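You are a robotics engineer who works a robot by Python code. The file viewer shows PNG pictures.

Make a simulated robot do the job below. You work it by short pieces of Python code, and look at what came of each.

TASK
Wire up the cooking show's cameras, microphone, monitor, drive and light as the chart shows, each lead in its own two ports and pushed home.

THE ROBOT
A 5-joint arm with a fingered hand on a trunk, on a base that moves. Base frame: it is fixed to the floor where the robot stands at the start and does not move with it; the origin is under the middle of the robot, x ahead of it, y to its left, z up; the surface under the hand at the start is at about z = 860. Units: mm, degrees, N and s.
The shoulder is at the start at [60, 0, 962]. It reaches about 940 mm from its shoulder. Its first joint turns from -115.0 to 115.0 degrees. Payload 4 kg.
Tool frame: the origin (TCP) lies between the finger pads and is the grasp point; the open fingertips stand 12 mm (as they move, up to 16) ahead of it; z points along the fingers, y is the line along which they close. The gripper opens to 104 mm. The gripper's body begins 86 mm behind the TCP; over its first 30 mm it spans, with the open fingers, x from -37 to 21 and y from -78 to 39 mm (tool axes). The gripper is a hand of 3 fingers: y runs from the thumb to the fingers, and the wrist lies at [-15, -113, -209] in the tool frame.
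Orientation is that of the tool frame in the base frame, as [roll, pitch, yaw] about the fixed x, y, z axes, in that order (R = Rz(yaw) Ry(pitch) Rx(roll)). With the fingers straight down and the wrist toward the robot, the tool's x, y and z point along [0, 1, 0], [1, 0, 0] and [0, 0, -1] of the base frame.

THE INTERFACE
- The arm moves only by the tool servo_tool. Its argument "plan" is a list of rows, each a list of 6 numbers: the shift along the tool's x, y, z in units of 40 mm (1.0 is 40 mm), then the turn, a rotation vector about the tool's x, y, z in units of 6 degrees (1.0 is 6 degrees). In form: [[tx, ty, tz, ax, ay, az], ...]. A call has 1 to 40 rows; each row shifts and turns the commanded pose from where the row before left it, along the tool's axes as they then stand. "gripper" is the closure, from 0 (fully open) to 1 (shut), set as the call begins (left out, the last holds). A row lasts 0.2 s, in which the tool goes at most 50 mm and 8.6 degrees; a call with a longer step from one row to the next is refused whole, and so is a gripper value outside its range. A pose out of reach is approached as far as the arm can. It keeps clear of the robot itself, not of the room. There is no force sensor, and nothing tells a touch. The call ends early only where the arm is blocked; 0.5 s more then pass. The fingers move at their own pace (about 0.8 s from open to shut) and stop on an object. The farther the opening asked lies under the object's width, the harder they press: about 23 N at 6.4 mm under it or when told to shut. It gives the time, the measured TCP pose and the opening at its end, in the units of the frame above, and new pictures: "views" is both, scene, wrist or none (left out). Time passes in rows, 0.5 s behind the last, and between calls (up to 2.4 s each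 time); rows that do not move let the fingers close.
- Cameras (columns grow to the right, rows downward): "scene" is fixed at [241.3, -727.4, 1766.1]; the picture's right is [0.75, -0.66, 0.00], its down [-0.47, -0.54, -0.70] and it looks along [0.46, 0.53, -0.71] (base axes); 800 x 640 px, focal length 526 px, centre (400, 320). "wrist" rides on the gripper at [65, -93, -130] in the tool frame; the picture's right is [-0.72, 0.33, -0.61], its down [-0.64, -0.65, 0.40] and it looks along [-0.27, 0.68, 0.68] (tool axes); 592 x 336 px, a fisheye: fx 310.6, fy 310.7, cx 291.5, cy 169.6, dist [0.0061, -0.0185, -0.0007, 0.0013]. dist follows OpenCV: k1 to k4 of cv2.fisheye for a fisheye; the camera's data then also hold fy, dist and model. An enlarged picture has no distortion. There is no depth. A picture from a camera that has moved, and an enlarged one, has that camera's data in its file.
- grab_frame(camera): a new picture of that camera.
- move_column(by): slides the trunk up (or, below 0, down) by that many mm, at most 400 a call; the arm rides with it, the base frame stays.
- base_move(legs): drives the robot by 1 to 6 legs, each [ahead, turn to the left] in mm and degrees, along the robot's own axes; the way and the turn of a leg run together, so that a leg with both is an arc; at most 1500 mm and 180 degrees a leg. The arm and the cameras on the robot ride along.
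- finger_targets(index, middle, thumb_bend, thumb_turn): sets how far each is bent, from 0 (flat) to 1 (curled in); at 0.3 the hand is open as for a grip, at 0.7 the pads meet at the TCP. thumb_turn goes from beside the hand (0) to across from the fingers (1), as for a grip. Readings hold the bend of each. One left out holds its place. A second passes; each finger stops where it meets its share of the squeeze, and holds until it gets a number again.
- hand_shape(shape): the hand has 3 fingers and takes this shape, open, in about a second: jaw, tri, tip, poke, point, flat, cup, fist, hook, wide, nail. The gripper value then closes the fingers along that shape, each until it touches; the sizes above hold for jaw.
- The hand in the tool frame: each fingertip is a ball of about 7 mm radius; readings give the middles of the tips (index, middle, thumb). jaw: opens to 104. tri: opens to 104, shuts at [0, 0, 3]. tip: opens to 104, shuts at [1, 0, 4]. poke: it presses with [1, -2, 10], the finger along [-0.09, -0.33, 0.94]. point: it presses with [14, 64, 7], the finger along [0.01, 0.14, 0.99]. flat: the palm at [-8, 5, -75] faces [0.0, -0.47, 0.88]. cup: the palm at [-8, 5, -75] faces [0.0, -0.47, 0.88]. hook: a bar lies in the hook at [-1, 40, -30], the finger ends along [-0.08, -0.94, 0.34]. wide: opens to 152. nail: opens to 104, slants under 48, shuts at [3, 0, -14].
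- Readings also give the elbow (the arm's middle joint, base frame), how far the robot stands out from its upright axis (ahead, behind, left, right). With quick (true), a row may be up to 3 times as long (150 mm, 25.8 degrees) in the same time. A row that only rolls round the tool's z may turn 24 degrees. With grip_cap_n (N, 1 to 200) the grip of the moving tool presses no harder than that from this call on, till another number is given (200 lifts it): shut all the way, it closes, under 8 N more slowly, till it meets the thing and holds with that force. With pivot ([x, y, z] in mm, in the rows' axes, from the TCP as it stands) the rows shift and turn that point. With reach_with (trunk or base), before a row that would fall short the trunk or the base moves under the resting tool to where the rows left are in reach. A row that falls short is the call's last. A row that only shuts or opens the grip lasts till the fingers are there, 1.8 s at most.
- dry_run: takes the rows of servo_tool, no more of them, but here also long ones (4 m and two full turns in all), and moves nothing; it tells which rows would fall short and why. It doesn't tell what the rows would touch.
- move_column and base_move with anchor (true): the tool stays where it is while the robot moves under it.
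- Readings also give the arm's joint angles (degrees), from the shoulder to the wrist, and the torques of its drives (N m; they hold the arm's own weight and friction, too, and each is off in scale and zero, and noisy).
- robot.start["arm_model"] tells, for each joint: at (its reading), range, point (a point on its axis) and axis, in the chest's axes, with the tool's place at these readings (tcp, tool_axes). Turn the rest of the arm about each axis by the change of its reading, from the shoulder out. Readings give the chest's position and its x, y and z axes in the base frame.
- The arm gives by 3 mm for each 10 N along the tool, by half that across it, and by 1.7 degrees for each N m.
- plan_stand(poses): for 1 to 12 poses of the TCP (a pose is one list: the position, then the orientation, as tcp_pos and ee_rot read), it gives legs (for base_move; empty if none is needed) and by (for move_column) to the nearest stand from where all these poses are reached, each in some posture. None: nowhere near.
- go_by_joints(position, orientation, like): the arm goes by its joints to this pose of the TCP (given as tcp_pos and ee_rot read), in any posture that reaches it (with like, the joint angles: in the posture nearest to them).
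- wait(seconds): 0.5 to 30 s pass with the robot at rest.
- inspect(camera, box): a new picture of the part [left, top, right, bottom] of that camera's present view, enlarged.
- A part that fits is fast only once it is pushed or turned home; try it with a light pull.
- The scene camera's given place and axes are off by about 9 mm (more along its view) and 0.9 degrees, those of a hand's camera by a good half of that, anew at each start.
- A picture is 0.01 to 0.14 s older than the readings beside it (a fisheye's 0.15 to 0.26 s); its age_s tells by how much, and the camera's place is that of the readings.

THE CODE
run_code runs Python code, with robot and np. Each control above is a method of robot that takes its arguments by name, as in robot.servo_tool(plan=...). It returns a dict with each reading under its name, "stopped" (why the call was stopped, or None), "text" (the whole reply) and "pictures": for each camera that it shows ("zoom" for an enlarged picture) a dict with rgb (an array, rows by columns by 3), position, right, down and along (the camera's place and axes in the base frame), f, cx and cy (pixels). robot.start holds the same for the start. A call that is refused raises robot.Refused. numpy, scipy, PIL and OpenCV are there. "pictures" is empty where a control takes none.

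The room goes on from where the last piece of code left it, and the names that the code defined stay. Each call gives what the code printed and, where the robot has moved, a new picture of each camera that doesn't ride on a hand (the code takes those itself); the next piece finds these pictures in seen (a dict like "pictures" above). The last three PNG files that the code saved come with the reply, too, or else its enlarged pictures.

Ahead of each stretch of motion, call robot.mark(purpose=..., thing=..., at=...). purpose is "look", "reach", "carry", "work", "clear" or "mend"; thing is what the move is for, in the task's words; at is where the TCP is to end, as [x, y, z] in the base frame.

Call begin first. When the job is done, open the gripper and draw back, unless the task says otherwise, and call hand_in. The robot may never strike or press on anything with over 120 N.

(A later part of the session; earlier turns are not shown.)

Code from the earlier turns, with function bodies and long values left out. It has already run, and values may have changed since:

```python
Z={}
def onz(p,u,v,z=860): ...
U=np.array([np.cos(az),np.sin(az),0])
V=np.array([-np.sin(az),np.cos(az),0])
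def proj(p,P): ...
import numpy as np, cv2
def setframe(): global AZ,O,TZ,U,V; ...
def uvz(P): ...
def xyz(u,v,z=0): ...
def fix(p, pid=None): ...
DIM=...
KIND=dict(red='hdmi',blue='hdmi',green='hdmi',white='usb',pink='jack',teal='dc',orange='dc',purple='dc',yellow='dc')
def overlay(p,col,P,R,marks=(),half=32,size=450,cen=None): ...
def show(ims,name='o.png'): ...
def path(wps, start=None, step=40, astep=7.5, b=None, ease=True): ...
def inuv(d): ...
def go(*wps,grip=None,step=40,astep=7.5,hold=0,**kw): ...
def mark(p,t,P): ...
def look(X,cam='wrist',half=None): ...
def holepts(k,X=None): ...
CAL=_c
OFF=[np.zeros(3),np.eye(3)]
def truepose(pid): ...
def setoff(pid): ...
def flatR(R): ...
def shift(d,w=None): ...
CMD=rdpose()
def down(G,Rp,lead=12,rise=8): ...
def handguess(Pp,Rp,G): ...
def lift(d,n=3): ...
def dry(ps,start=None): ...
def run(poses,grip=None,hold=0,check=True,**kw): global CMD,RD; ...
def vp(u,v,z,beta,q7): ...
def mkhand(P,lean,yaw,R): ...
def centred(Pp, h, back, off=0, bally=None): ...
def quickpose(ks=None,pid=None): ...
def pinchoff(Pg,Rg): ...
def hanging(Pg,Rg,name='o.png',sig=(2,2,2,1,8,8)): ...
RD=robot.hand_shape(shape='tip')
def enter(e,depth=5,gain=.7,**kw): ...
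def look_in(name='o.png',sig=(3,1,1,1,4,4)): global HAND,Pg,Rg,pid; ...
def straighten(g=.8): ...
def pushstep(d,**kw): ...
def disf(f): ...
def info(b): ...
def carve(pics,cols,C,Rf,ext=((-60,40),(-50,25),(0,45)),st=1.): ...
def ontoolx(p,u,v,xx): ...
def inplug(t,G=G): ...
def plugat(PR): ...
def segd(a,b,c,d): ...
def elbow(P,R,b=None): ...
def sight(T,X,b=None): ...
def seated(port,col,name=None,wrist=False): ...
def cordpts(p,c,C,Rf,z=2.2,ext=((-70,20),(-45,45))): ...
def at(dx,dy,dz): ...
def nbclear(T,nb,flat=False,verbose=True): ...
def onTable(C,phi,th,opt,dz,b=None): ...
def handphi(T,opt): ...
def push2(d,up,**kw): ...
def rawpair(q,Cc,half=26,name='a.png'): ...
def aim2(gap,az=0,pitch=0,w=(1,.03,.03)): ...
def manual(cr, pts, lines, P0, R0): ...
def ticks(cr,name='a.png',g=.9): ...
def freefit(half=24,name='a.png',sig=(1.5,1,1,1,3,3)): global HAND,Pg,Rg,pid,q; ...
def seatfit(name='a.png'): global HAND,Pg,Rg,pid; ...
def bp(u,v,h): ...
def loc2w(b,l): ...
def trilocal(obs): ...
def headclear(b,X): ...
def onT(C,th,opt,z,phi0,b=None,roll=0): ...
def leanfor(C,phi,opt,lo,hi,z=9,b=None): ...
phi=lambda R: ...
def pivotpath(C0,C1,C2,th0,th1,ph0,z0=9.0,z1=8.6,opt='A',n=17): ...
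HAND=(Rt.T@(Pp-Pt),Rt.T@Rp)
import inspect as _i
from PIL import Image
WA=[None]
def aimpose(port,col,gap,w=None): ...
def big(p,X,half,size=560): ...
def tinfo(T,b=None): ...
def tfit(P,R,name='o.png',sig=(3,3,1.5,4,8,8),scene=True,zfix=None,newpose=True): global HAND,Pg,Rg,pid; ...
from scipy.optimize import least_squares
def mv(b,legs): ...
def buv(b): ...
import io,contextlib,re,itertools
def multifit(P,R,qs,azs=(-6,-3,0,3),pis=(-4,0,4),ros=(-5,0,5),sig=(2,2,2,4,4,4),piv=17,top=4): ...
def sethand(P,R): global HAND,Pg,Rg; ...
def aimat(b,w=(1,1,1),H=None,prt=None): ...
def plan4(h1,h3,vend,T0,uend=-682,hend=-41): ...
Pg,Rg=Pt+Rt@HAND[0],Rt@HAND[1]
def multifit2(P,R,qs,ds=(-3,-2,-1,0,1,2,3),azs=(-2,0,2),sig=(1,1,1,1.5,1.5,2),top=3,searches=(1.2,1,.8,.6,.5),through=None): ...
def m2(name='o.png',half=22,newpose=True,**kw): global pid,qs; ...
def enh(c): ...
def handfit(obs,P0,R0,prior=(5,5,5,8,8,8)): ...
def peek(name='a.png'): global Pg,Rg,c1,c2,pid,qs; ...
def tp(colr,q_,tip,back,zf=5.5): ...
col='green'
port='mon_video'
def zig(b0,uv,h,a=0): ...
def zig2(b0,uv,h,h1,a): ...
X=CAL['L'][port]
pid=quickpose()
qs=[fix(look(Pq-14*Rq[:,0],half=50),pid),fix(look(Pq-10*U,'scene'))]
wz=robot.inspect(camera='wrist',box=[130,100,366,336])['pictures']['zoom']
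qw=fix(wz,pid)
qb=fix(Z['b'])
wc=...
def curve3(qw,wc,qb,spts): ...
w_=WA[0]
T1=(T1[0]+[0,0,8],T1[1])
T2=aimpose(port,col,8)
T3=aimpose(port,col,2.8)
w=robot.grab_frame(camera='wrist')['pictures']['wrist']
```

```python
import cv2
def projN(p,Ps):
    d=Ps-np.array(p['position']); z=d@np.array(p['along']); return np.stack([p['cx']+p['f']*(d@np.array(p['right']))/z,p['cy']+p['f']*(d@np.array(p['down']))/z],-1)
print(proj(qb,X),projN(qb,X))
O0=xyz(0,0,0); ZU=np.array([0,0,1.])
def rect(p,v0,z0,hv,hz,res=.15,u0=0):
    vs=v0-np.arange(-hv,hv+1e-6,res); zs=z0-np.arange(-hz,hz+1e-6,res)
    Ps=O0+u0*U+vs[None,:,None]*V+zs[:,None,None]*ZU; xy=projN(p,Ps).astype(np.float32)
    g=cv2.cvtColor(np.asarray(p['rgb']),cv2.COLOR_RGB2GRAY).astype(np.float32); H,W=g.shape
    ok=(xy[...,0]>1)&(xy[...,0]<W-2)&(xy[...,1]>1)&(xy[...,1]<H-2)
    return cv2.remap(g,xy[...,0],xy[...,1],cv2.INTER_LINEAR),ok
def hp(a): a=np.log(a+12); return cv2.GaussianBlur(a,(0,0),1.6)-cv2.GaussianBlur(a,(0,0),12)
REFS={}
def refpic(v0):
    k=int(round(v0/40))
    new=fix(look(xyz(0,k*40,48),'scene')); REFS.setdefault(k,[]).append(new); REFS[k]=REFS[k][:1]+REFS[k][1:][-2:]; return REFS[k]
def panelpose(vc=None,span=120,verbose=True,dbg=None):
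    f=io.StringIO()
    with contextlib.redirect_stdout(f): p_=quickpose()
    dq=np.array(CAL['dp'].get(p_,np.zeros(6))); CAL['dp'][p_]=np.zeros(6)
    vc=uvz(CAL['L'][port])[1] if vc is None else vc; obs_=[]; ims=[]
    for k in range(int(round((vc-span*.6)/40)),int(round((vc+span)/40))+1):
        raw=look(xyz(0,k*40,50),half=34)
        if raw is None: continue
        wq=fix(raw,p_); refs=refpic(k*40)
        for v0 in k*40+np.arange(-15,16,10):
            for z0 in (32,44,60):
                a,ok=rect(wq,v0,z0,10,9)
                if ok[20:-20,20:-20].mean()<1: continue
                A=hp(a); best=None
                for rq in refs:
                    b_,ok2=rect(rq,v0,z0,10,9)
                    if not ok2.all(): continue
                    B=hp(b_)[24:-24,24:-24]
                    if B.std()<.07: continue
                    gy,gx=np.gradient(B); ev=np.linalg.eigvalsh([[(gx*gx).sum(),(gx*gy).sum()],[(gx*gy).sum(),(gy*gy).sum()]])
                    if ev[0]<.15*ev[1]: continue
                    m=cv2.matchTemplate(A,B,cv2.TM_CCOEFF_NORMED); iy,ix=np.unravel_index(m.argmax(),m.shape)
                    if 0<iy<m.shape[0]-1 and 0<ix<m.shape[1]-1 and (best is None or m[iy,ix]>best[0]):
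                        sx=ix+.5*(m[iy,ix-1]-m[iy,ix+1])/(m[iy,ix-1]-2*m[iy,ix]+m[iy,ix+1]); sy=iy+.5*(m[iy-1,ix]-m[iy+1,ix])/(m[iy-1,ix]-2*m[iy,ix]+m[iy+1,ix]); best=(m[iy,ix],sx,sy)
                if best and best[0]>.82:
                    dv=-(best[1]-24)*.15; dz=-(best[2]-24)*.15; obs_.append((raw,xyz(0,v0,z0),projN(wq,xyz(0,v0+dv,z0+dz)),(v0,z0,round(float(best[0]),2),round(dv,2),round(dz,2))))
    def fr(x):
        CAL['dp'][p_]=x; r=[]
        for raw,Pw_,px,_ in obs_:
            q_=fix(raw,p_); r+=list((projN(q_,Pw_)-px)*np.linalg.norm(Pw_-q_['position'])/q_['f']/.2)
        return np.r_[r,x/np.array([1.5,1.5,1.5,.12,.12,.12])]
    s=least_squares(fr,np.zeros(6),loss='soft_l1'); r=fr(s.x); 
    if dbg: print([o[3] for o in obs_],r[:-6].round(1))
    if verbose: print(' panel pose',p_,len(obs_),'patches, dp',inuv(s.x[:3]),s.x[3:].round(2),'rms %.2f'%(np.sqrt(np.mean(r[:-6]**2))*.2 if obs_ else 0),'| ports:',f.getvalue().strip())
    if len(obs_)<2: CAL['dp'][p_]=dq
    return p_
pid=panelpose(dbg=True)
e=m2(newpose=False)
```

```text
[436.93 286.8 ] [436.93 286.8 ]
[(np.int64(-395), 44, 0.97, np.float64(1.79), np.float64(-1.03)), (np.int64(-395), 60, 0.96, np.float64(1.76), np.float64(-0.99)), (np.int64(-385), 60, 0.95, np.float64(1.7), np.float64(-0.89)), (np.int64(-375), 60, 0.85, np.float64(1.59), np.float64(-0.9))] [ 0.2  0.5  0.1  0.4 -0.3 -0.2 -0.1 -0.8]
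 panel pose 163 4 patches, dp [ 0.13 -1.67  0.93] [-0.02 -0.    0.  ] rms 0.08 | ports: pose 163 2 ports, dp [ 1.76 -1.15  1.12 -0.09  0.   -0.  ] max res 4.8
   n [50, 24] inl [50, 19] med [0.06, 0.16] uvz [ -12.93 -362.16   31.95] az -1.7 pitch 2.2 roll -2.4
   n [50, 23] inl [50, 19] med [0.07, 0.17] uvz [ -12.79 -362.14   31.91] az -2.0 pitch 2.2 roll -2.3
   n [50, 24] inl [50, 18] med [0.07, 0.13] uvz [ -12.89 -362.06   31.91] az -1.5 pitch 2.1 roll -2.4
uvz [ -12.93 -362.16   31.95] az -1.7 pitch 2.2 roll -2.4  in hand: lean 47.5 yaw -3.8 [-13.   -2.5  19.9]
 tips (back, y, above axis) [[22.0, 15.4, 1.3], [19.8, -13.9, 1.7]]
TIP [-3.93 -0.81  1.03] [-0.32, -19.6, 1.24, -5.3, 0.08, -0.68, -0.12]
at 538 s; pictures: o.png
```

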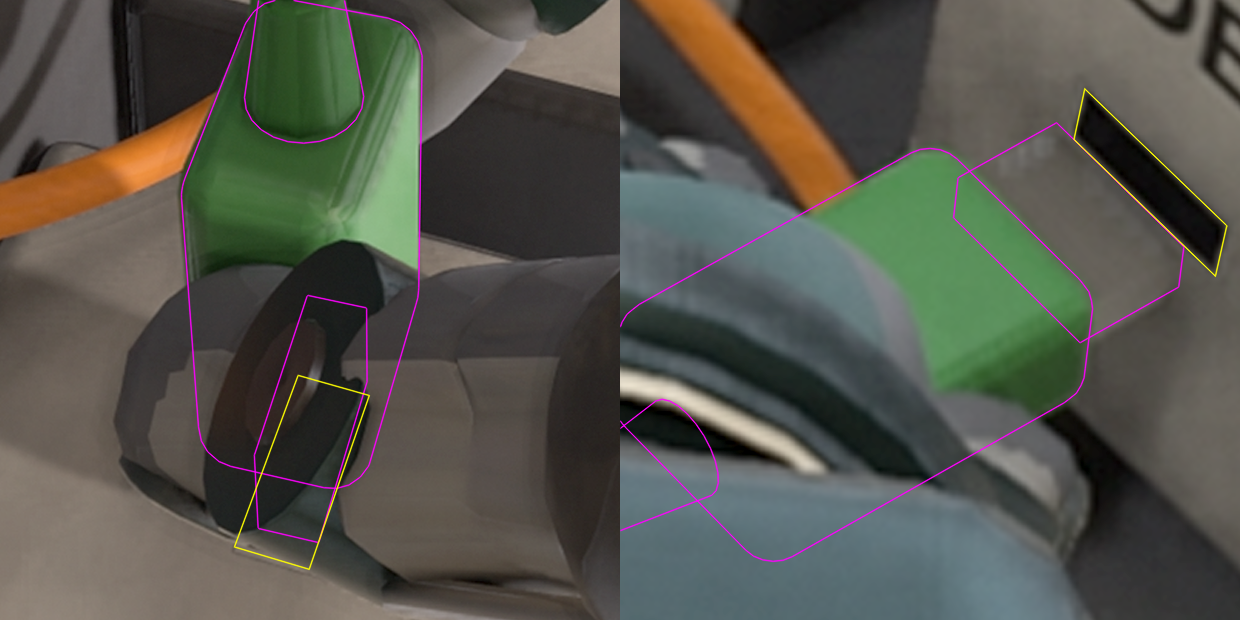

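```python
def m2(name='o.png',half=22,newpose=True,**kw):
    global pid,qs
    if newpose: pid=panelpose()
    Pt,Rt=truepose(pid); X=CAL['L'][port]; tl=DIM[KIND[col]]['tl']
    P,R=Pt+Rt@HAND[0],Rt@HAND[1]; P=P-max(0,(P-X)@U)*U
    qs=[fix(look(P-14*R[:,0],half=50),pid),fix(look(X-10*U,'scene'))]
    P,R=multifit2(P,R,qs,top=2,**kw); sethand(P,R); e=inuv(Pg+tl*Rg[:,0]-X); print('TIP',e,RD['joint torques'])
    show([overlay(q_,col,Pg,Rg,size=560,half=half,marks=[holepts(port)]) for q_ in qs],name); return e
mark('work','green lead, push plug into monitor VIDEO',X-20*U)
setoff(pid); T1=aimpose(port,col,1.0); go(T1,step=1.6,hold=3); e=m2()
```

```text
off [-0.71 -0.21 -0.21] [ 0.04 -0.1   0.18]
 aim uvz [  -9.99 -361.24   30.97] az -2.5 pitch 1.9 roll -1.2 660
t 539.6 tcp uvz [ -34.13 -359.03   32.91] err [-1.26  0.26 -1.36] [-0.27  0.15  0.13] late [ 0.02  0.51 -0.32] w 13.8 
 panel pose 164 4 patches, dp [-0.16 -0.86  0.5 ] [-0.03  0.    0.01] rms 0.05 | ports: pose 164 1 ports, dp [ 0.09 -0.03  0.01  0.   -0.   -0.02] max res 0.0
   n [51, 26] inl [50, 20] med [0.08, 0.12] uvz [ -12.03 -363.1    30.19] az -5.2 pitch 1.5 roll -1.6
   n [51, 26] inl [50, 20] med [0.09, 0.17] uvz [ -12.09 -363.1    30.22] az -5.1 pitch 1.5 roll -1.7
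uvz [ -12.03 -363.1    30.19] az -5.2 pitch 1.5 roll -1.6  in hand: lean 47.6 yaw -6.5 [-12.1  -3.9  18.8]
 tips (back, y, above axis) [[21.5, 16.8, 1.2], [20.4, -12.3, 2.1]]
TIP [-3.06 -2.29 -0.84] [-0.28, -19.44, 1.36, -5.43, 0.08, -0.63, -0.1]
at 540 s; pictures: scene, o.png
```

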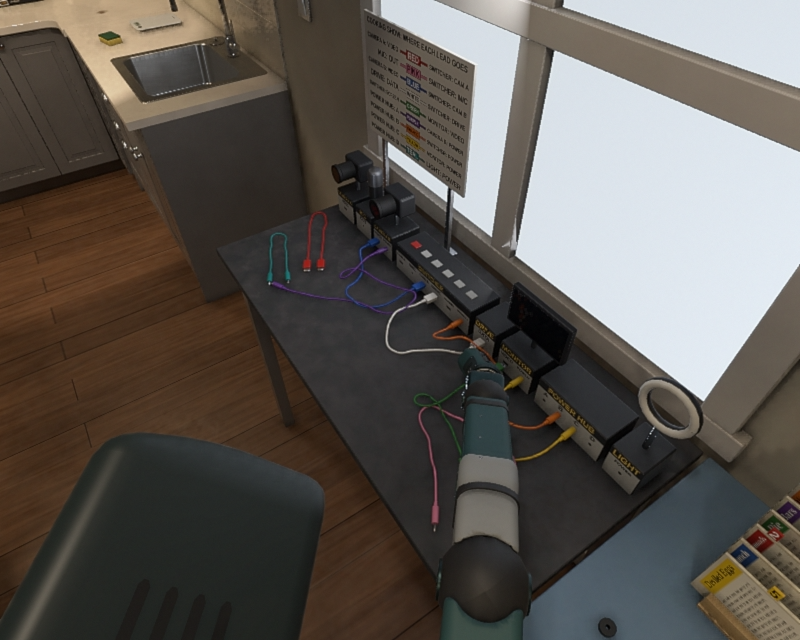

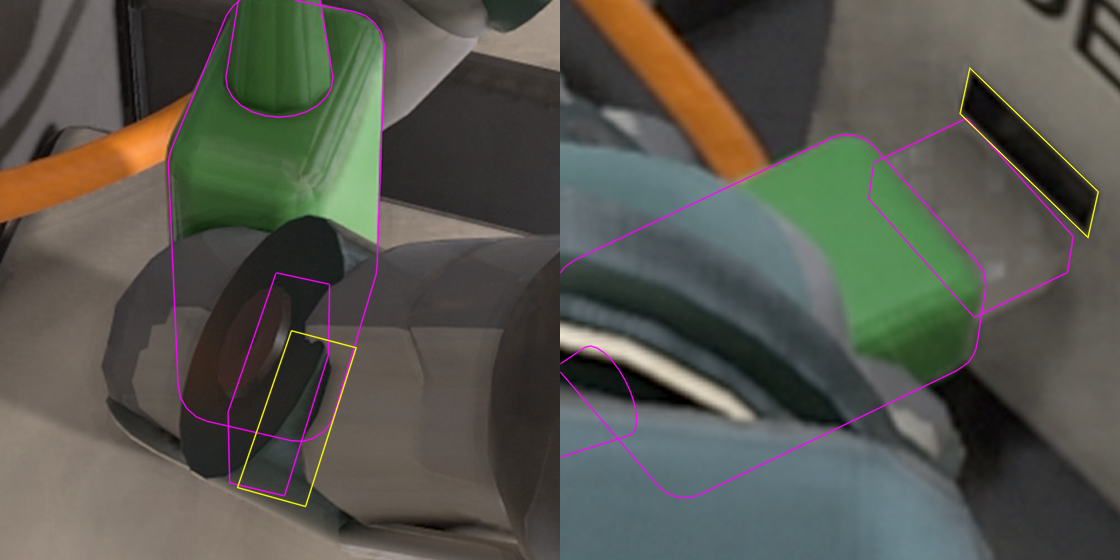

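```python
run([shift(1.9*U+1.8*V+[0,0,.5],w_)],hold=3); e=m2()
```

```text
t 540.5 tcp uvz [ -32.62 -358.22   32.49] err [-1.65 -0.72 -2.28] [-0.16  0.11  0.15] late [ 0.03 -0.82  0.16] w 13.7 
 panel pose 165 5 patches, dp [-0.15 -0.16  0.97] [-0.1   0.01 -0.01] rms 0.09 | ports: pose 165 1 ports, dp [ 0.11 -0.05 -0.28 -0.05  0.01 -0.02] max res 0.1
   n [51, 24] inl [49, 22] med [0.07, 0.12] uvz [ -10.03 -360.64   29.87] az -4.6 pitch 1.1 roll -1.3
   n [51, 24] inl [49, 22] med [0.07, 0.15] uvz [ -10.1  -360.66   29.91] az -4.5 pitch 1.1 roll -1.3
uvz [ -10.03 -360.64   29.87] az -4.6 pitch 1.1 roll -1.3  in hand: lean 48.1 yaw -5.9 [-12.1  -3.   19.5]
 tips (back, y, above axis) [[21.7, 15.9, 1.4], [21.0, -13.2, 2.4]]
TIP [-1.05  0.26 -1.23] [-0.19, -19.63, 1.23, -5.44, 0.05, -0.68, -0.09]
at 541 s; pictures: scene, o.png
```

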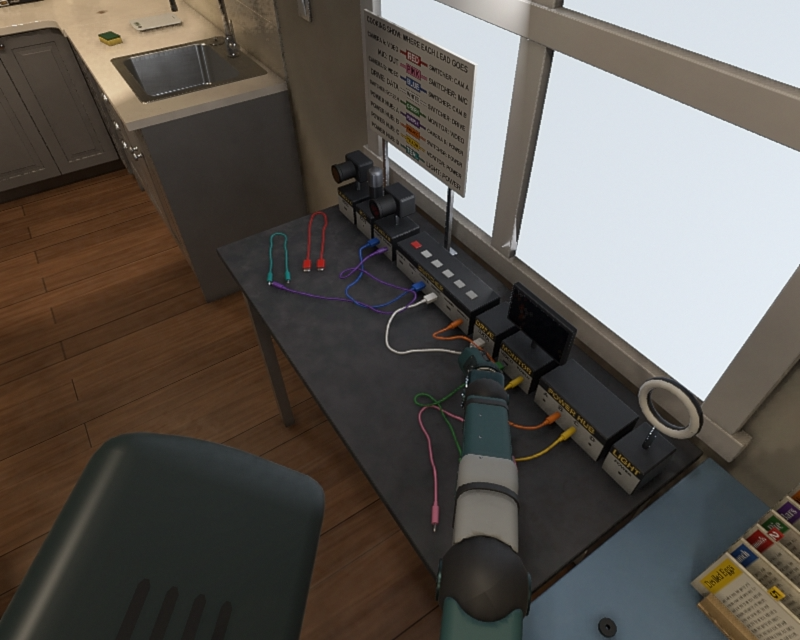

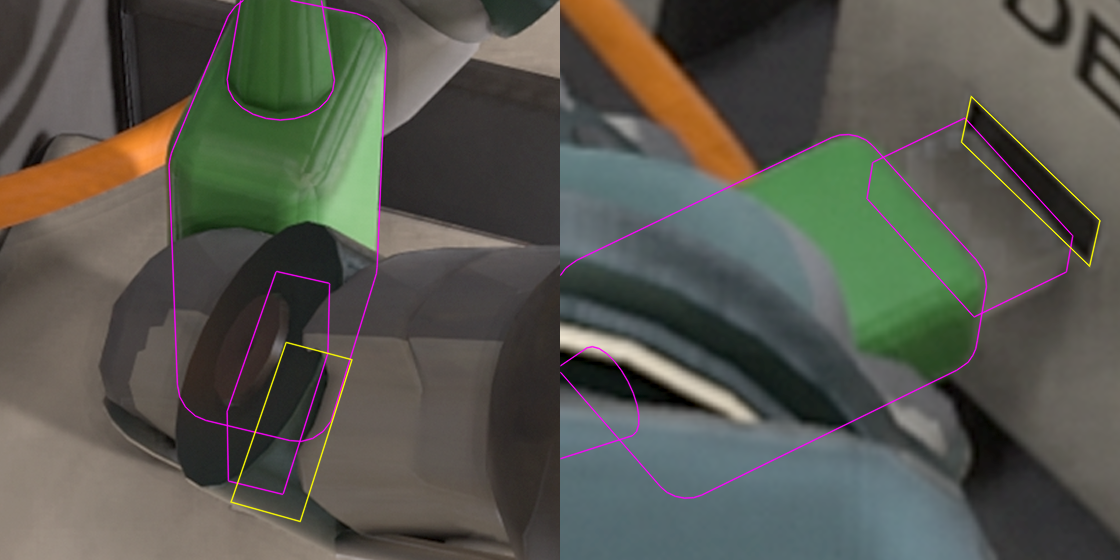

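```python
run([shift(.5*U-.2*V+[0,0,1.0],w_)],hold=3); e=m2()
```

```text
t 541.4 tcp uvz [ -32.81 -357.75   34.38] err [-2.34 -0.07 -1.38] [-0.1   0.21  0.08] late [-0.69  0.48  0.35] w 13.7 
 panel pose 166 5 patches, dp [ 0.79 -0.7   0.88] [-0.12  0.02  0.01] rms 0.86 | ports: pose 166 2 ports, dp [ 1.54 -1.11  0.65 -0.17  0.02  0.06] max res 5.1
   n [51, 24] inl [50, 23] med [0.08, 0.1] uvz [  -9.35 -360.92   31.92] az -4.5 pitch 0.8 roll -1.5
   n [51, 25] inl [50, 23] med [0.08, 0.1] uvz [  -9.25 -360.82   31.85] az -4.4 pitch 0.6 roll -1.3
uvz [  -9.35 -360.92   31.92] az -4.5 pitch 0.8 roll -1.5  in hand: lean 48.3 yaw -5.7 [-12.3  -3.1  19.2]
 tips (back, y, above axis) [[21.6, 16.0, 1.1], [21.0, -13.1, 2.0]]
TIP [-0.37 -0.01  0.77] [-0.07, -19.68, 1.35, -5.33, 0.06, -0.66, -0.08]
at 541 s; pictures: scene, o.png
```

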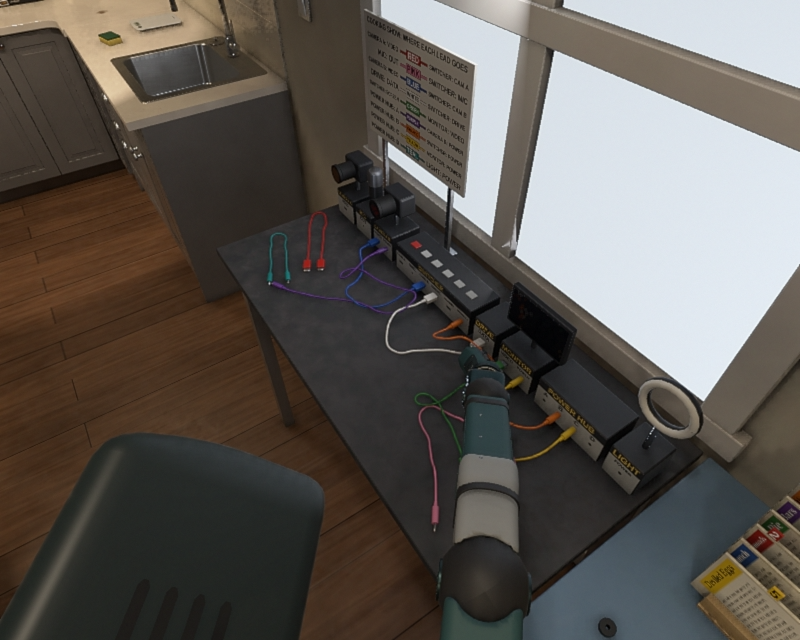

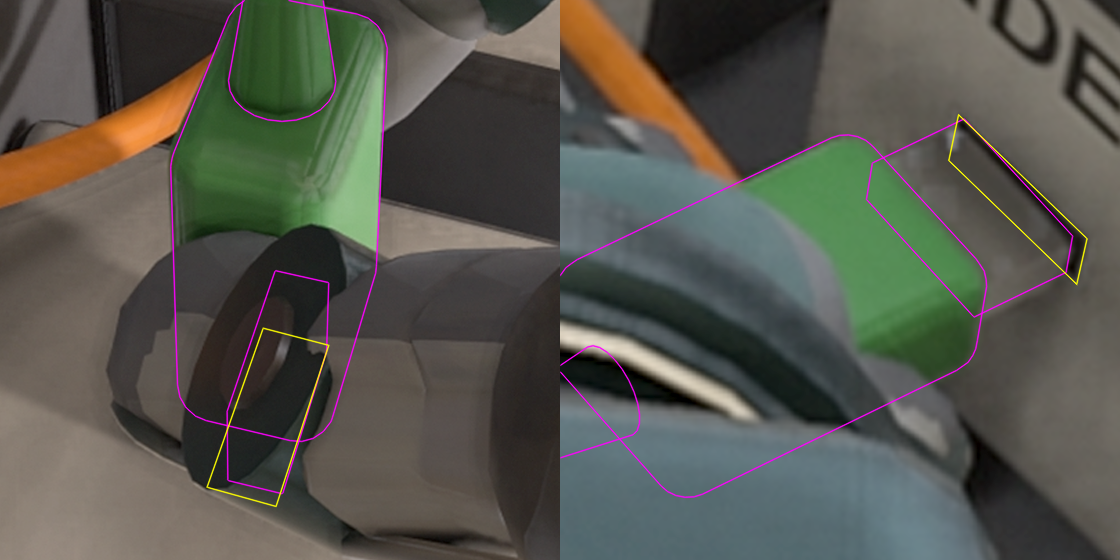

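```python
T1=shift(.5*U-[0,0,.55],w_); T2=shift(5.2*U-.7*V-[0,0,.9],w_)
run([T1]+path([T2],start=T1,step=1.3,ease=False),hold=1,check=False); e=m2(sig=(2,1,1,1.5,2,2))
```

```text
t 542.9 tcp uvz [ -29.04 -358.43   33.89] err [-3.77 -0.12 -0.92] [-0.26  0.25  0.2 ] late [-0.65  0.45  0.15] w 13.1 
 panel pose 167 4 patches, dp [ 0.64 -0.16  0.64] [-0.01 -0.   -0.01] rms 0.04 | ports: pose 167 2 ports, dp [ 1.84 -1.26  1.12 -0.04 -0.    0.04] max res 4.3
   n [50, 24] inl [45, 21] med [0.04, 0.14] uvz [  -6.52 -360.89   31.54] az -3.5 pitch 2.5 roll -0.9
   n [50, 24] inl [45, 21] med [0.04, 0.15] uvz [  -6.48 -360.88   31.53] az -3.6 pitch 2.5 roll -0.9
uvz [  -6.52 -360.89   31.54] az -3.5 pitch 2.5 roll -0.9  in hand: lean 46.7 yaw -4.6 [-12.   -2.9  18.4]
 tips (back, y, above axis) [[20.2, 14.7, 0.2], [19.6, -12.1, 1.7]]
TIP [2.46 0.17 0.66] [4.76, -19.81, 1.15, -5.99, 0.06, -0.9, -0.21]
at 543 s; pictures: scene, o.png
```

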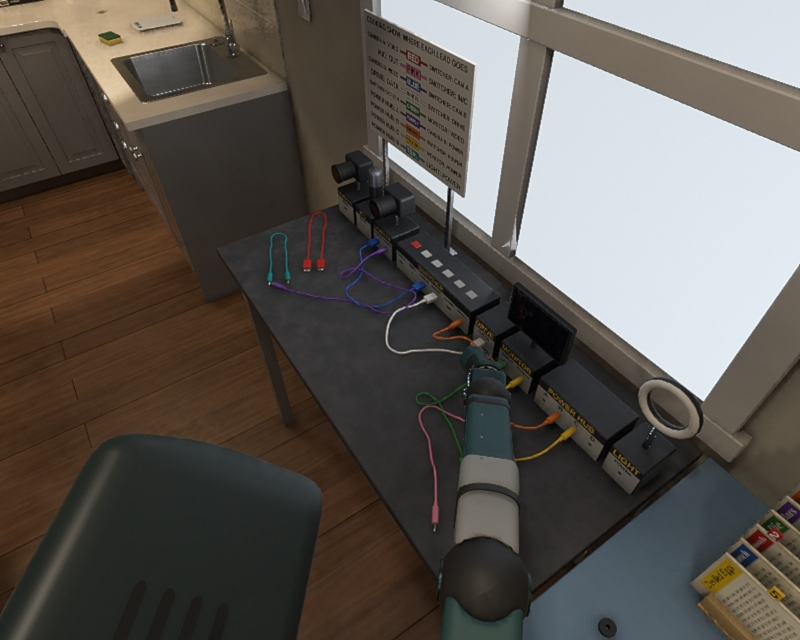

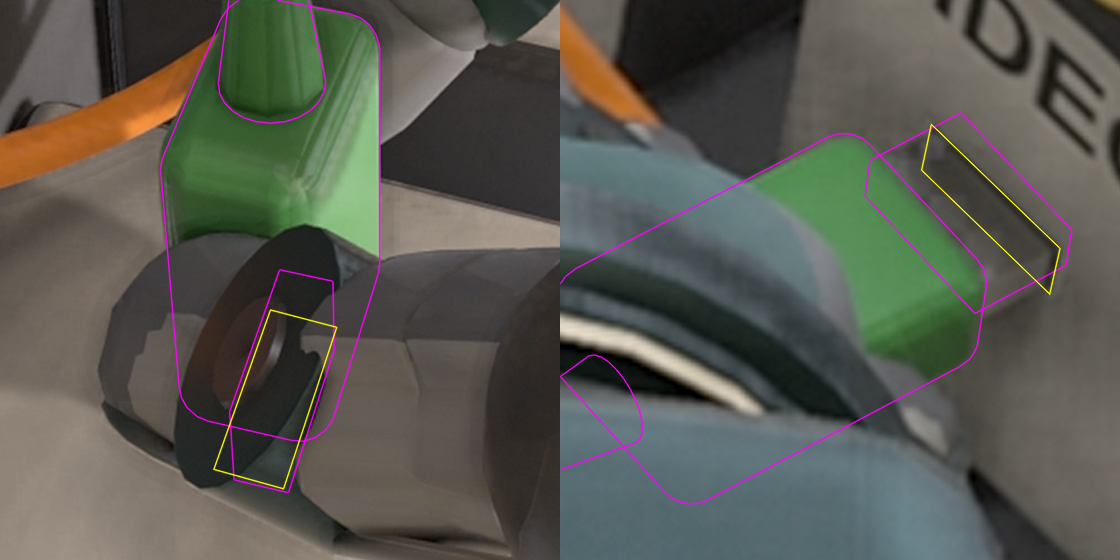

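```python
T1=shift(1.5*U-1.0*V+[0,0,.4],w_); T2=shift(10.2*U-2.0*V+[0,0,.6],w_)
run([T1]+path([T2],start=T1,step=2.1,ease=False),hold=1,check=False); e=m2(sig=(2,1,1,1.5,2,2))
```

```text
t 544.7 tcp uvz [ -24.67 -357.55   35.48] err [-9.6   2.59  0.19] [-0.08  0.34  0.42] late [-1.32  0.47 -0.86] w 12.6 
 panel pose 168 4 patches, dp [ 0.78 -0.74  0.09] [-0.06  0.01 -0.01] rms 0.04 | ports: pose 168 1 ports, dp [ 0.46 -0.18 -0.33 -0.06  0.01 -0.09] max res 0.1
   n [50, 21] inl [45, 19] med [0.03, 0.17] uvz [  -4.13 -361.05   31.84] az -6.7 pitch 2.0 roll -1.2
   n [50, 21] inl [45, 19] med [0.03, 0.19] uvz [  -4.09 -361.02   31.82] az -6.7 pitch 1.9 roll -1.1
uvz [  -4.13 -361.05   31.84] az -6.7 pitch 2.0 roll -1.2  in hand: lean 47.4 yaw -7.6 [-10.   -3.3  17.4]
 tips (back, y, above axis) [[18.9, 14.7, 2.3], [18.1, -12.1, 1.0]]
TIP [ 4.81 -0.48  0.87] [16.51, -20.51, 1.23, -6.82, 0.06, -1.56, -0.5]
at 545 s; pictures: scene, o.png
```

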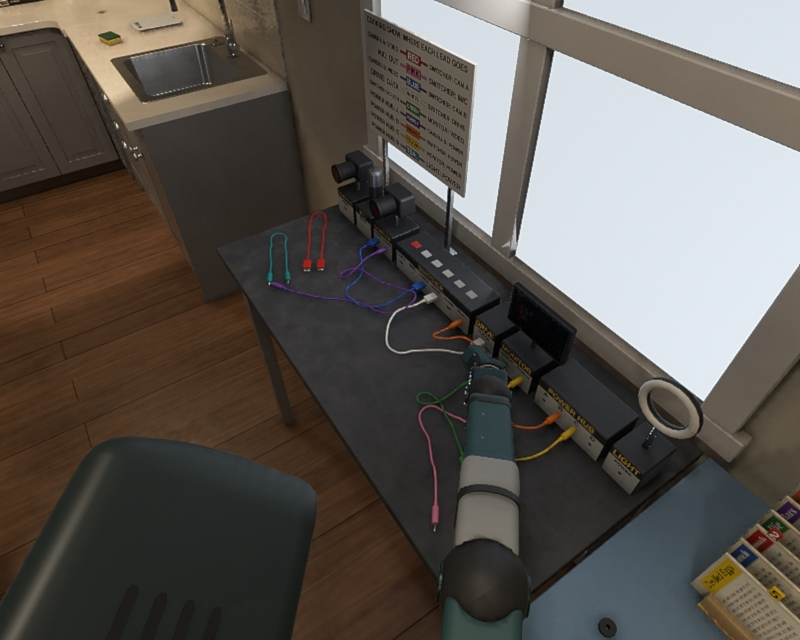

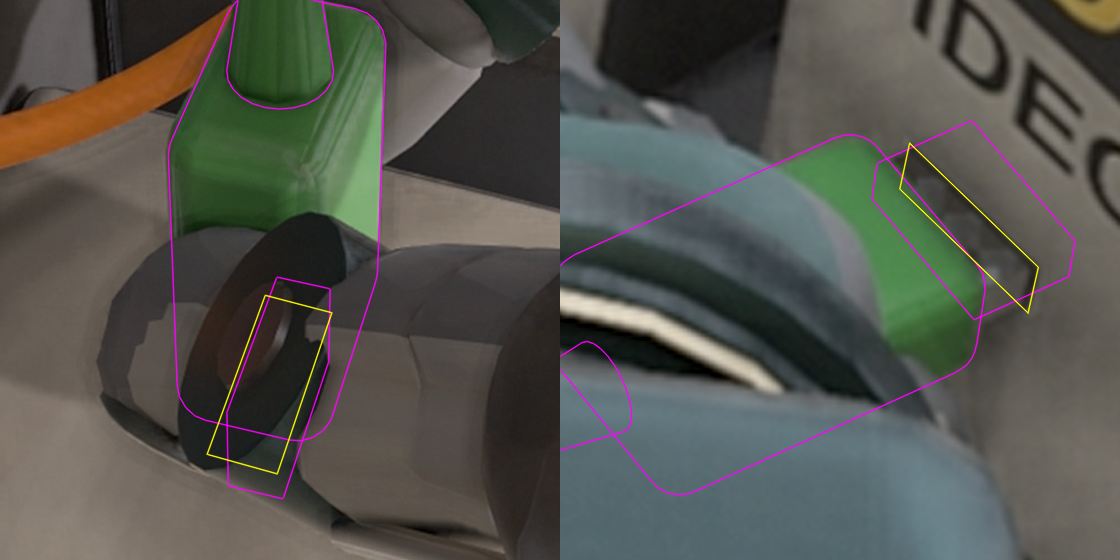

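```python
T1=shift(-2.5*U-.8*V,w_); T2=shift(-3.5*U-2.4*V,w_)
run([T1,T2],hold=2,check=False); e=m2(sig=(2,1,1,1.5,2,2),azs=(-1,2,5))
```

```text
t 545.5 tcp uvz [ -23.99 -360.23   35.53] err [-5.42  2.3   0.26] [-0.06  0.26  0.43] late [-0.53 -0.88 -1.  ] w 12.5 
 panel pose 169 5 patches, dp [-0.67 -0.23  0.27] [ 0.03 -0.01  0.01] rms 0.05 | ports: pose 169 1 ports, dp [-0.    0.01  0.17  0.03 -0.01  0.  ] max res 0.0
   n [51, 22] inl [46, 19] med [0.03, 0.12] uvz [  -4.28 -361.81   32.13] az -2.3 pitch 0.7 roll -1.4
   n [51, 22] inl [46, 19] med [0.03, 0.12] uvz [  -4.25 -361.79   32.12] az -2.4 pitch 0.7 roll -1.4
uvz [  -4.28 -361.81   32.13] az -2.3 pitch 0.7 roll -1.4  in hand: lean 49.0 yaw -3.3 [-10.4  -1.9  17.9]
 tips (back, y, above axis) [[18.1, 15.5, 1.3], [18.9, -12.3, 2.1]]
TIP [ 4.72 -0.55  0.96] [13.07, -20.17, 1.22, -6.22, 0.07, -1.08, -0.37]
at 546 s; pictures: scene, o.png
```

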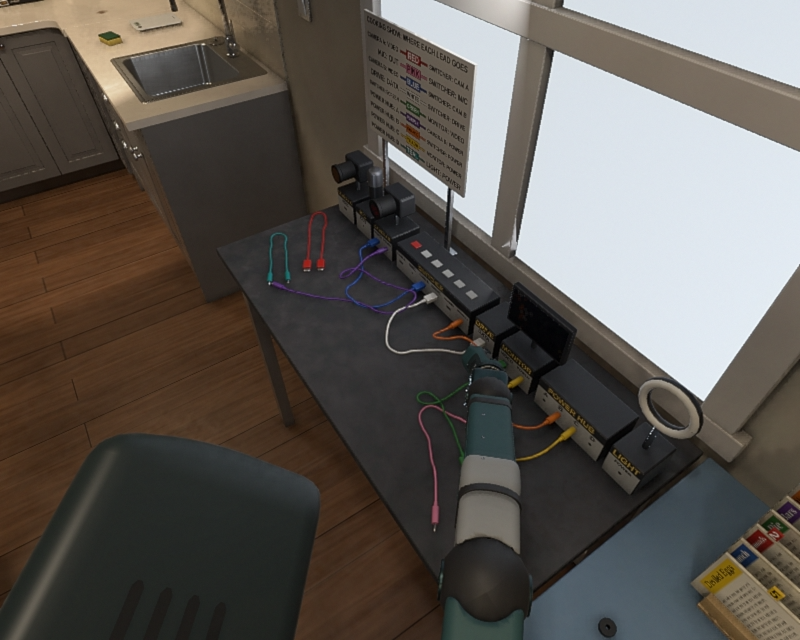

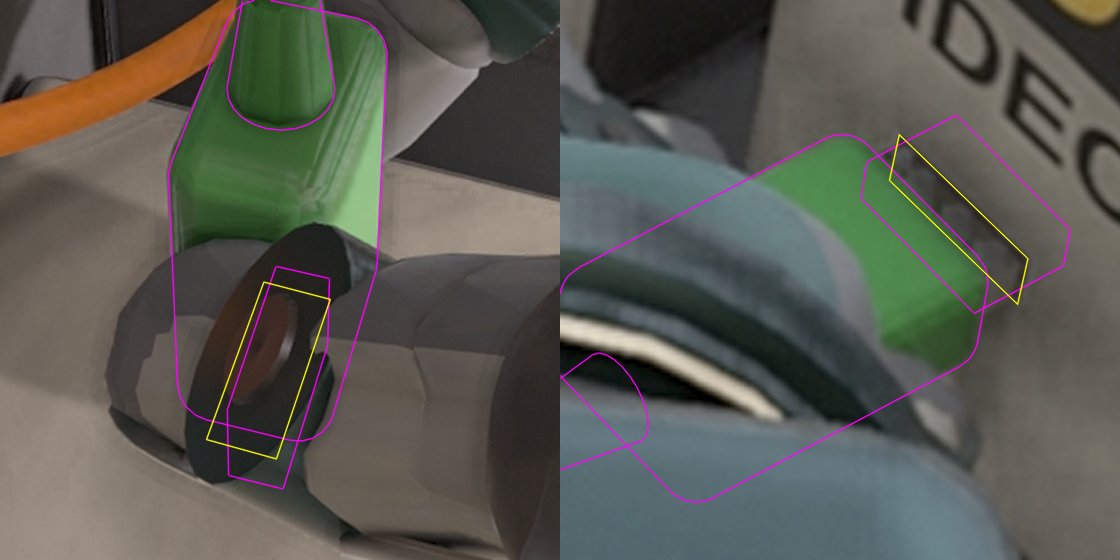

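```python
T1=shift(2*U-.7*V-[0,0,.5],w_); T2=shift(6*U-1.5*V-[0,0,.8],w_)
run([T1]+path([T2],start=T1,step=2.1,ease=False),hold=1,check=False); e=m2(sig=(2,1,1,1.5,2,2),azs=(-3,0,3))
```

```text
t 546.4 tcp uvz [ -21.76 -360.35   34.11] err [-9.19  3.62 -0.32] [0.03 0.36 0.47] late [-1.42 -0.45 -0.03] w 12.6 
 panel pose 170 5 patches, dp [ 0.63 -0.14  1.59] [-0.13  0.01 -0.02] rms 0.05 | ports: pose 170 1 ports, dp [ 0.4  -0.15 -0.1  -0.02  0.   -0.08] max res 0.1
   n [50, 22] inl [48, 20] med [0.03, 0.1] uvz [  -0.97 -362.14   32.19] az -3.2 pitch 1.3 roll -1.3
   n [51, 21] inl [49, 19] med [0.03, 0.14] uvz [  -0.84 -361.83   32.07] az -2.6 pitch 1.0 roll -1.2
uvz [  -0.97 -362.14   32.19] az -3.2 pitch 1.3 roll -1.3  in hand: lean 48.4 yaw -4.0 [-10.4  -2.1  17.6]
 tips (back, y, above axis) [[18.4, 13.9, 0.7], [19.2, -11.3, 1.0]]
TIP [ 8.03 -1.01  1.12] [15.79, -19.75, 1.24, -6.02, 0.09, -1.19, -0.41]
at 546 s; pictures: scene, o.png
```

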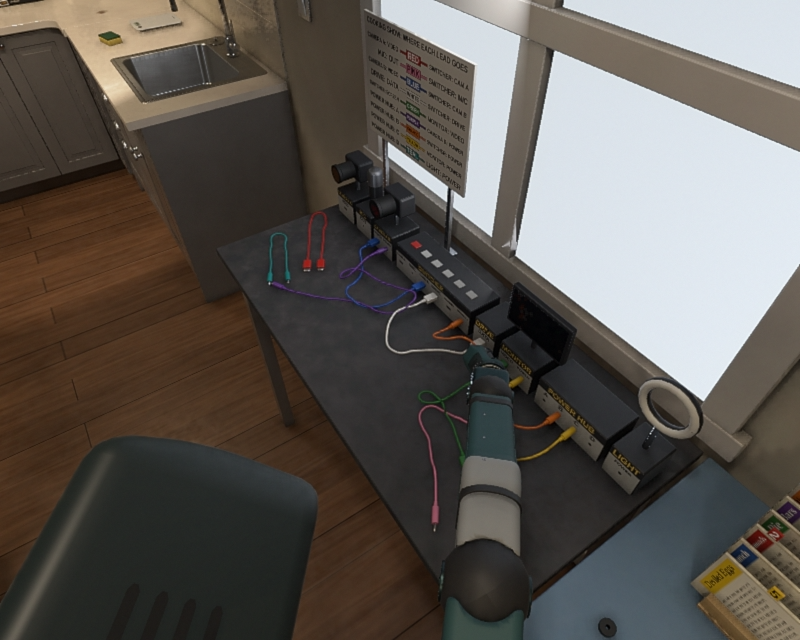

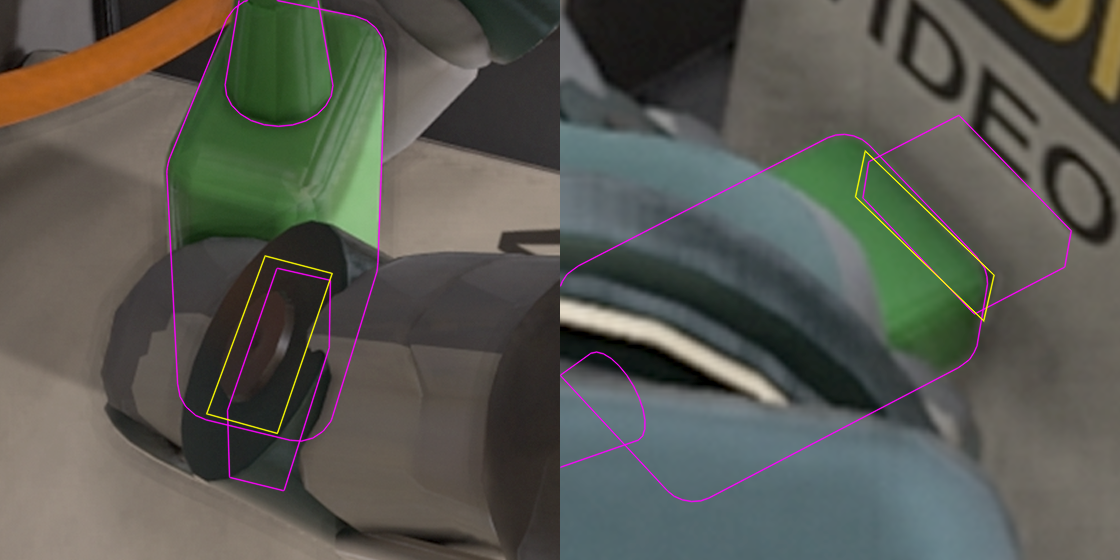

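```python
mark('work','green lead, light pull on plug in monitor VIDEO',CMD[0]-13*U)
go(shift(-13*U+4.2*V+[0,0,.8],w_),step=3.5,hold=1); e=m2(sig=(2,1,1,1.5,2,2),azs=(-3,0,3))
```

```text
t 547.9 tcp uvz [ -23.86 -360.24   33.94] err [ 1.7  -0.3  -1.42] [ 0.1  -0.08  0.27] late [-0.01 -0.12 -0.89] w 11.3 
 panel pose 171 5 patches, dp [ 0.53 -0.79  0.33] [-0.04  0.   -0.02] rms 0.05 | ports: pose 171 2 ports, dp [ 2.26 -1.56  0.27 -0.06  0.    0.03] max res 4.6
   n [51, 27] inl [48, 19] med [0.06, 0.18] uvz [  -1.05 -361.46   31.56] az 2.2 pitch 2.5 roll -2.4
   n [51, 27] inl [48, 19] med [0.05, 0.2] uvz [  -1.01 -361.44   31.55] az 2.1 pitch 2.5 roll -2.4
uvz [  -1.05 -361.46   31.56] az 2.2 pitch 2.5 roll -2.4  in hand: lean 47.5 yaw 1.2 [-12.3  -1.   18.8]
 tips (back, y, above axis) [[19.4, 12.8, 0.4], [21.3, -14.1, 2.2]]
TIP [7.95 0.51 0.68] [-8.65, -18.64, 1.25, -4.14, 0.07, 0.0, 0.15]
at 548 s; pictures: scene, o.png
```

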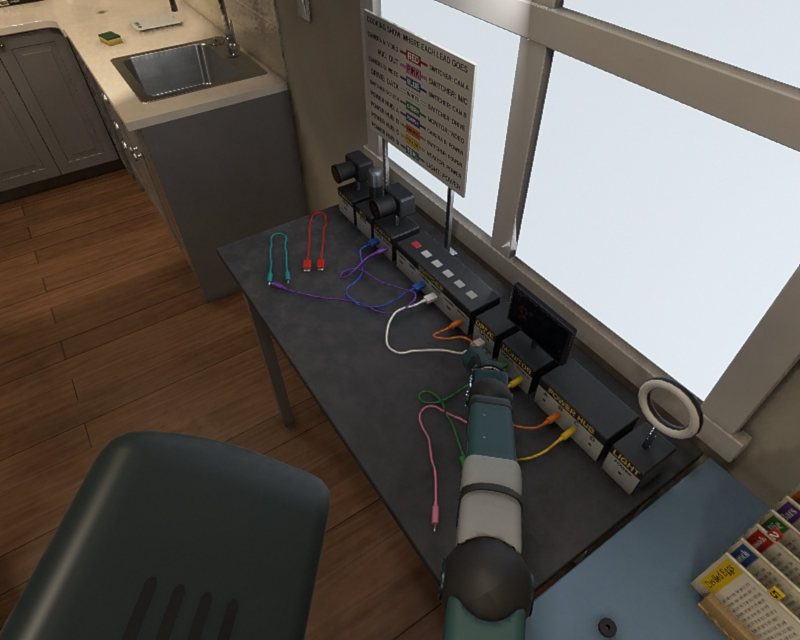

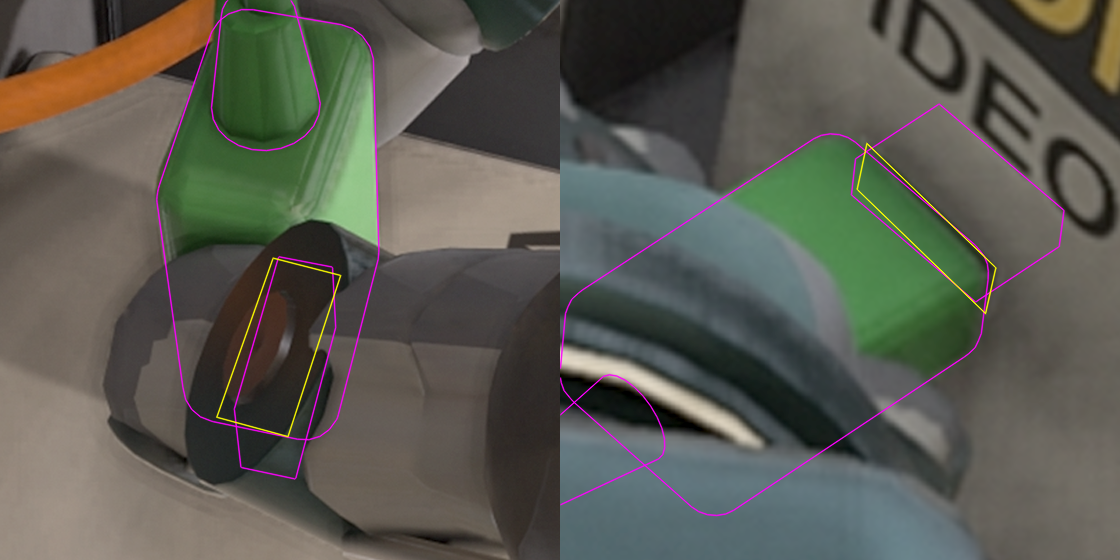

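```python
mark('work','green lead, press plug home in monitor VIDEO',CMD[0]+15*U)
T1=shift(6*U-1.5*V,w_); T2=shift(15.5*U-5.8*V-[0,0,.3],w_)
run(path([T1,T2],step=3,ease=False),hold=1,check=False); e=m2(sig=(2,1,1,1.5,2,2),azs=(-3,0,3))
```

```text
t 549.5 tcp uvz [ -18.97 -360.99   33.2 ] err [-8.9   4.53 -1.69] [0.   0.09 0.5 ] late [-0.18  0.5  -1.44] w 12.4 
 panel pose 172 5 patches, dp [-0.98 -0.65  1.48] [-0.04 -0.    0.03] rms 0.06 | ports: pose 172 1 ports, dp [-0.25  0.1   0.14  0.03 -0.    0.05] max res 0.0
   n [51, 22] inl [49, 20] med [0.03, 0.15] uvz [  -1.48 -362.01   31.73] az -1.6 pitch 5.2 roll -0.6
   n [51, 22] inl [49, 20] med [0.03, 0.16] uvz [  -1.52 -362.02   31.74] az -1.5 pitch 5.2 roll -0.6
uvz [  -1.48 -362.01   31.73] az -1.6 pitch 5.2 roll -0.6  in hand: lean 44.9 yaw -2.2 [-9.6 -0.8 16. ]
 tips (back, y, above axis) [[17.0, 15.0, 1.6], [19.3, -11.9, 1.1]]
TIP [ 7.49 -0.64  1.27] [18.53, -19.14, 1.24, -5.35, 0.07, -0.77, -0.4]
at 550 s; pictures: scene, o.png
```

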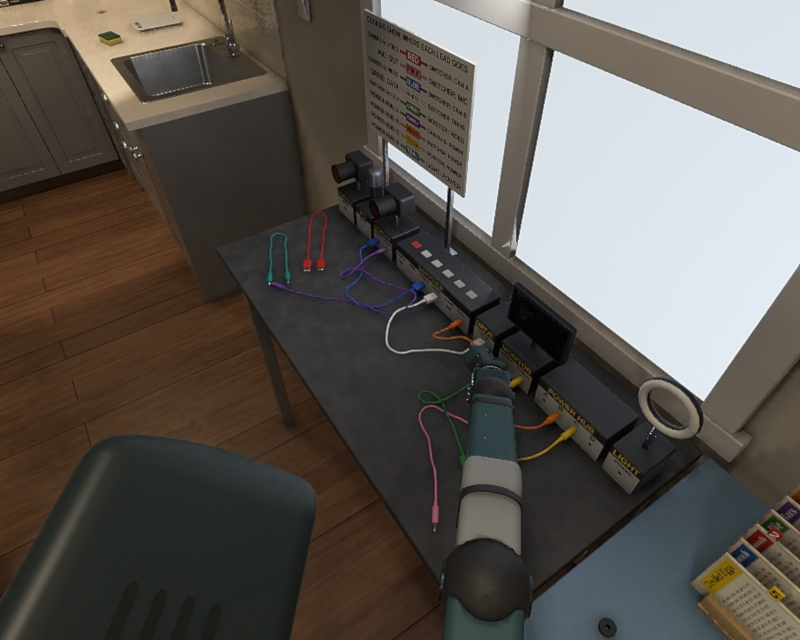

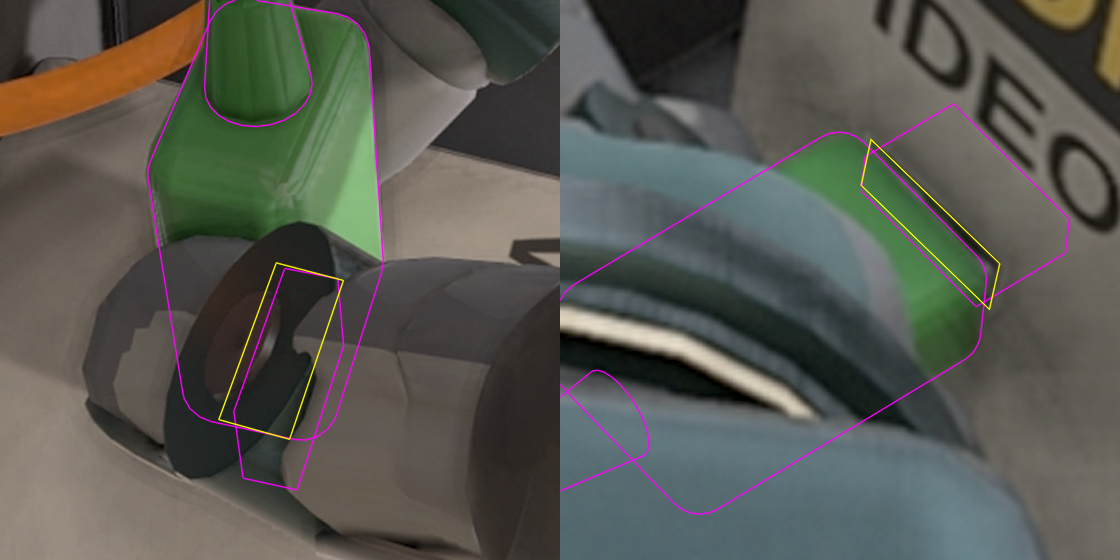

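```python
run([shift(1.4*V+[0,0,2.0],w_)],hold=2,check=False); e=m2(sig=(2,1,1,1.5,2,2),azs=(-3,0,3))
```

```text
t 550.4 tcp uvz [ -19.72 -362.04   35.1 ] err [-9.64  2.08 -1.8 ] [-0.1   0.33  0.38] late [-1.19 -0.19 -1.23] w 12.4 
 panel pose 173 4 patches, dp [ 0.98 -0.29  1.2 ] [-0.06  0.01 -0.01] rms 0.02 | ports: pose 173 2 ports, dp [ 1.99 -1.43  0.46 -0.03 -0.    0.08] max res 4.8
   n [52, 17] inl [50, 15] med [0.03, 0.19] uvz [  -0.58 -361.89   31.93] az -0.9 pitch 1.4 roll -0.4
   n [52, 17] inl [50, 14] med [0.03, 0.17] uvz [  -0.69 -361.92   31.96] az -0.7 pitch 1.4 roll -0.5
uvz [  -0.58 -361.89   31.93] az -0.9 pitch 1.4 roll -0.4  in hand: lean 48.4 yaw -1.5 [-8.4  0.1 16.7]
 tips (back, y, above axis) [[16.5, 14.1, 2.0], [19.1, -12.8, 1.3]]
TIP [ 8.43 -0.4   0.88] [14.96, -19.94, 1.22, -6.25, 0.07, -1.19, -0.35]
at 550 s; pictures: scene, o.png
```

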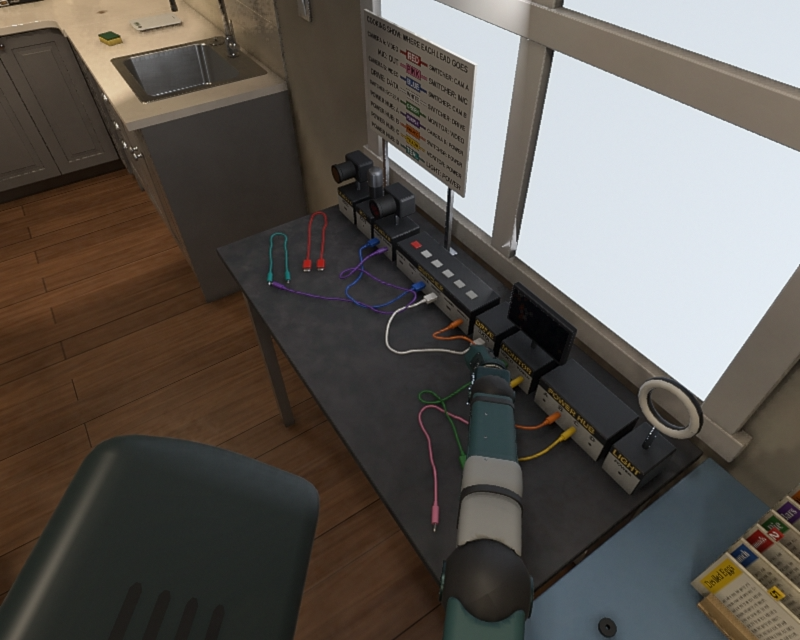

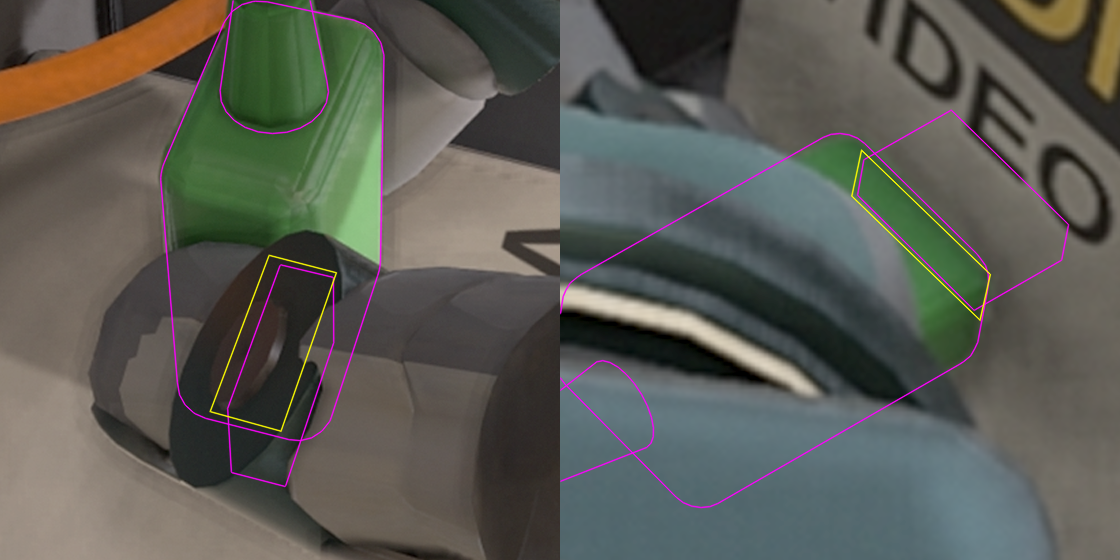

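```python
mark('work','green lead, light pull on plug in monitor VIDEO',CMD[0]-12*U)
go(shift(-11.5*U+3.2*V+[0,0,.2],w_),step=3.5,hold=1); e=m2(sig=(2,1,1,1.5,2,2),azs=(-3,0,3))
```

```text
t 551.9 tcp uvz [ -21.35 -360.2    34.25] err [ 0.2   0.89 -2.96] [-0.08 -0.04  0.1 ] late [-0.95  2.04 -1.68] w 12.2 
 panel pose 174 5 patches, dp [ 0.45 -2.03  1.65] [-0.08  0.   -0.01] rms 0.06 | ports: pose 174 2 ports, dp [ 2.04 -1.43  0.66 -0.02 -0.    0.07] max res 4.7
   n [52, 22] inl [51, 20] med [0.06, 0.16] uvz [  -0.6  -362.02   31.97] az 1.1 pitch 1.0 roll -0.7
   n [52, 21] inl [51, 20] med [0.06, 0.16] uvz [  -0.55 -362.01   31.96] az 1.0 pitch 1.0 roll -0.7
uvz [  -0.6  -362.02   31.97] az 1.1 pitch 1.0 roll -0.7  in hand: lean 48.9 yaw 0.2 [-10.1  -0.3  18.1]
 tips (back, y, above axis) [[17.3, 12.9, 1.3], [19.3, -13.6, 1.8]]
TIP [ 8.4  -0.23  0.85] [-5.43, -19.12, 1.34, -4.48, 0.06, -0.22, 0.05]
at 552 s; pictures: scene, o.png
```

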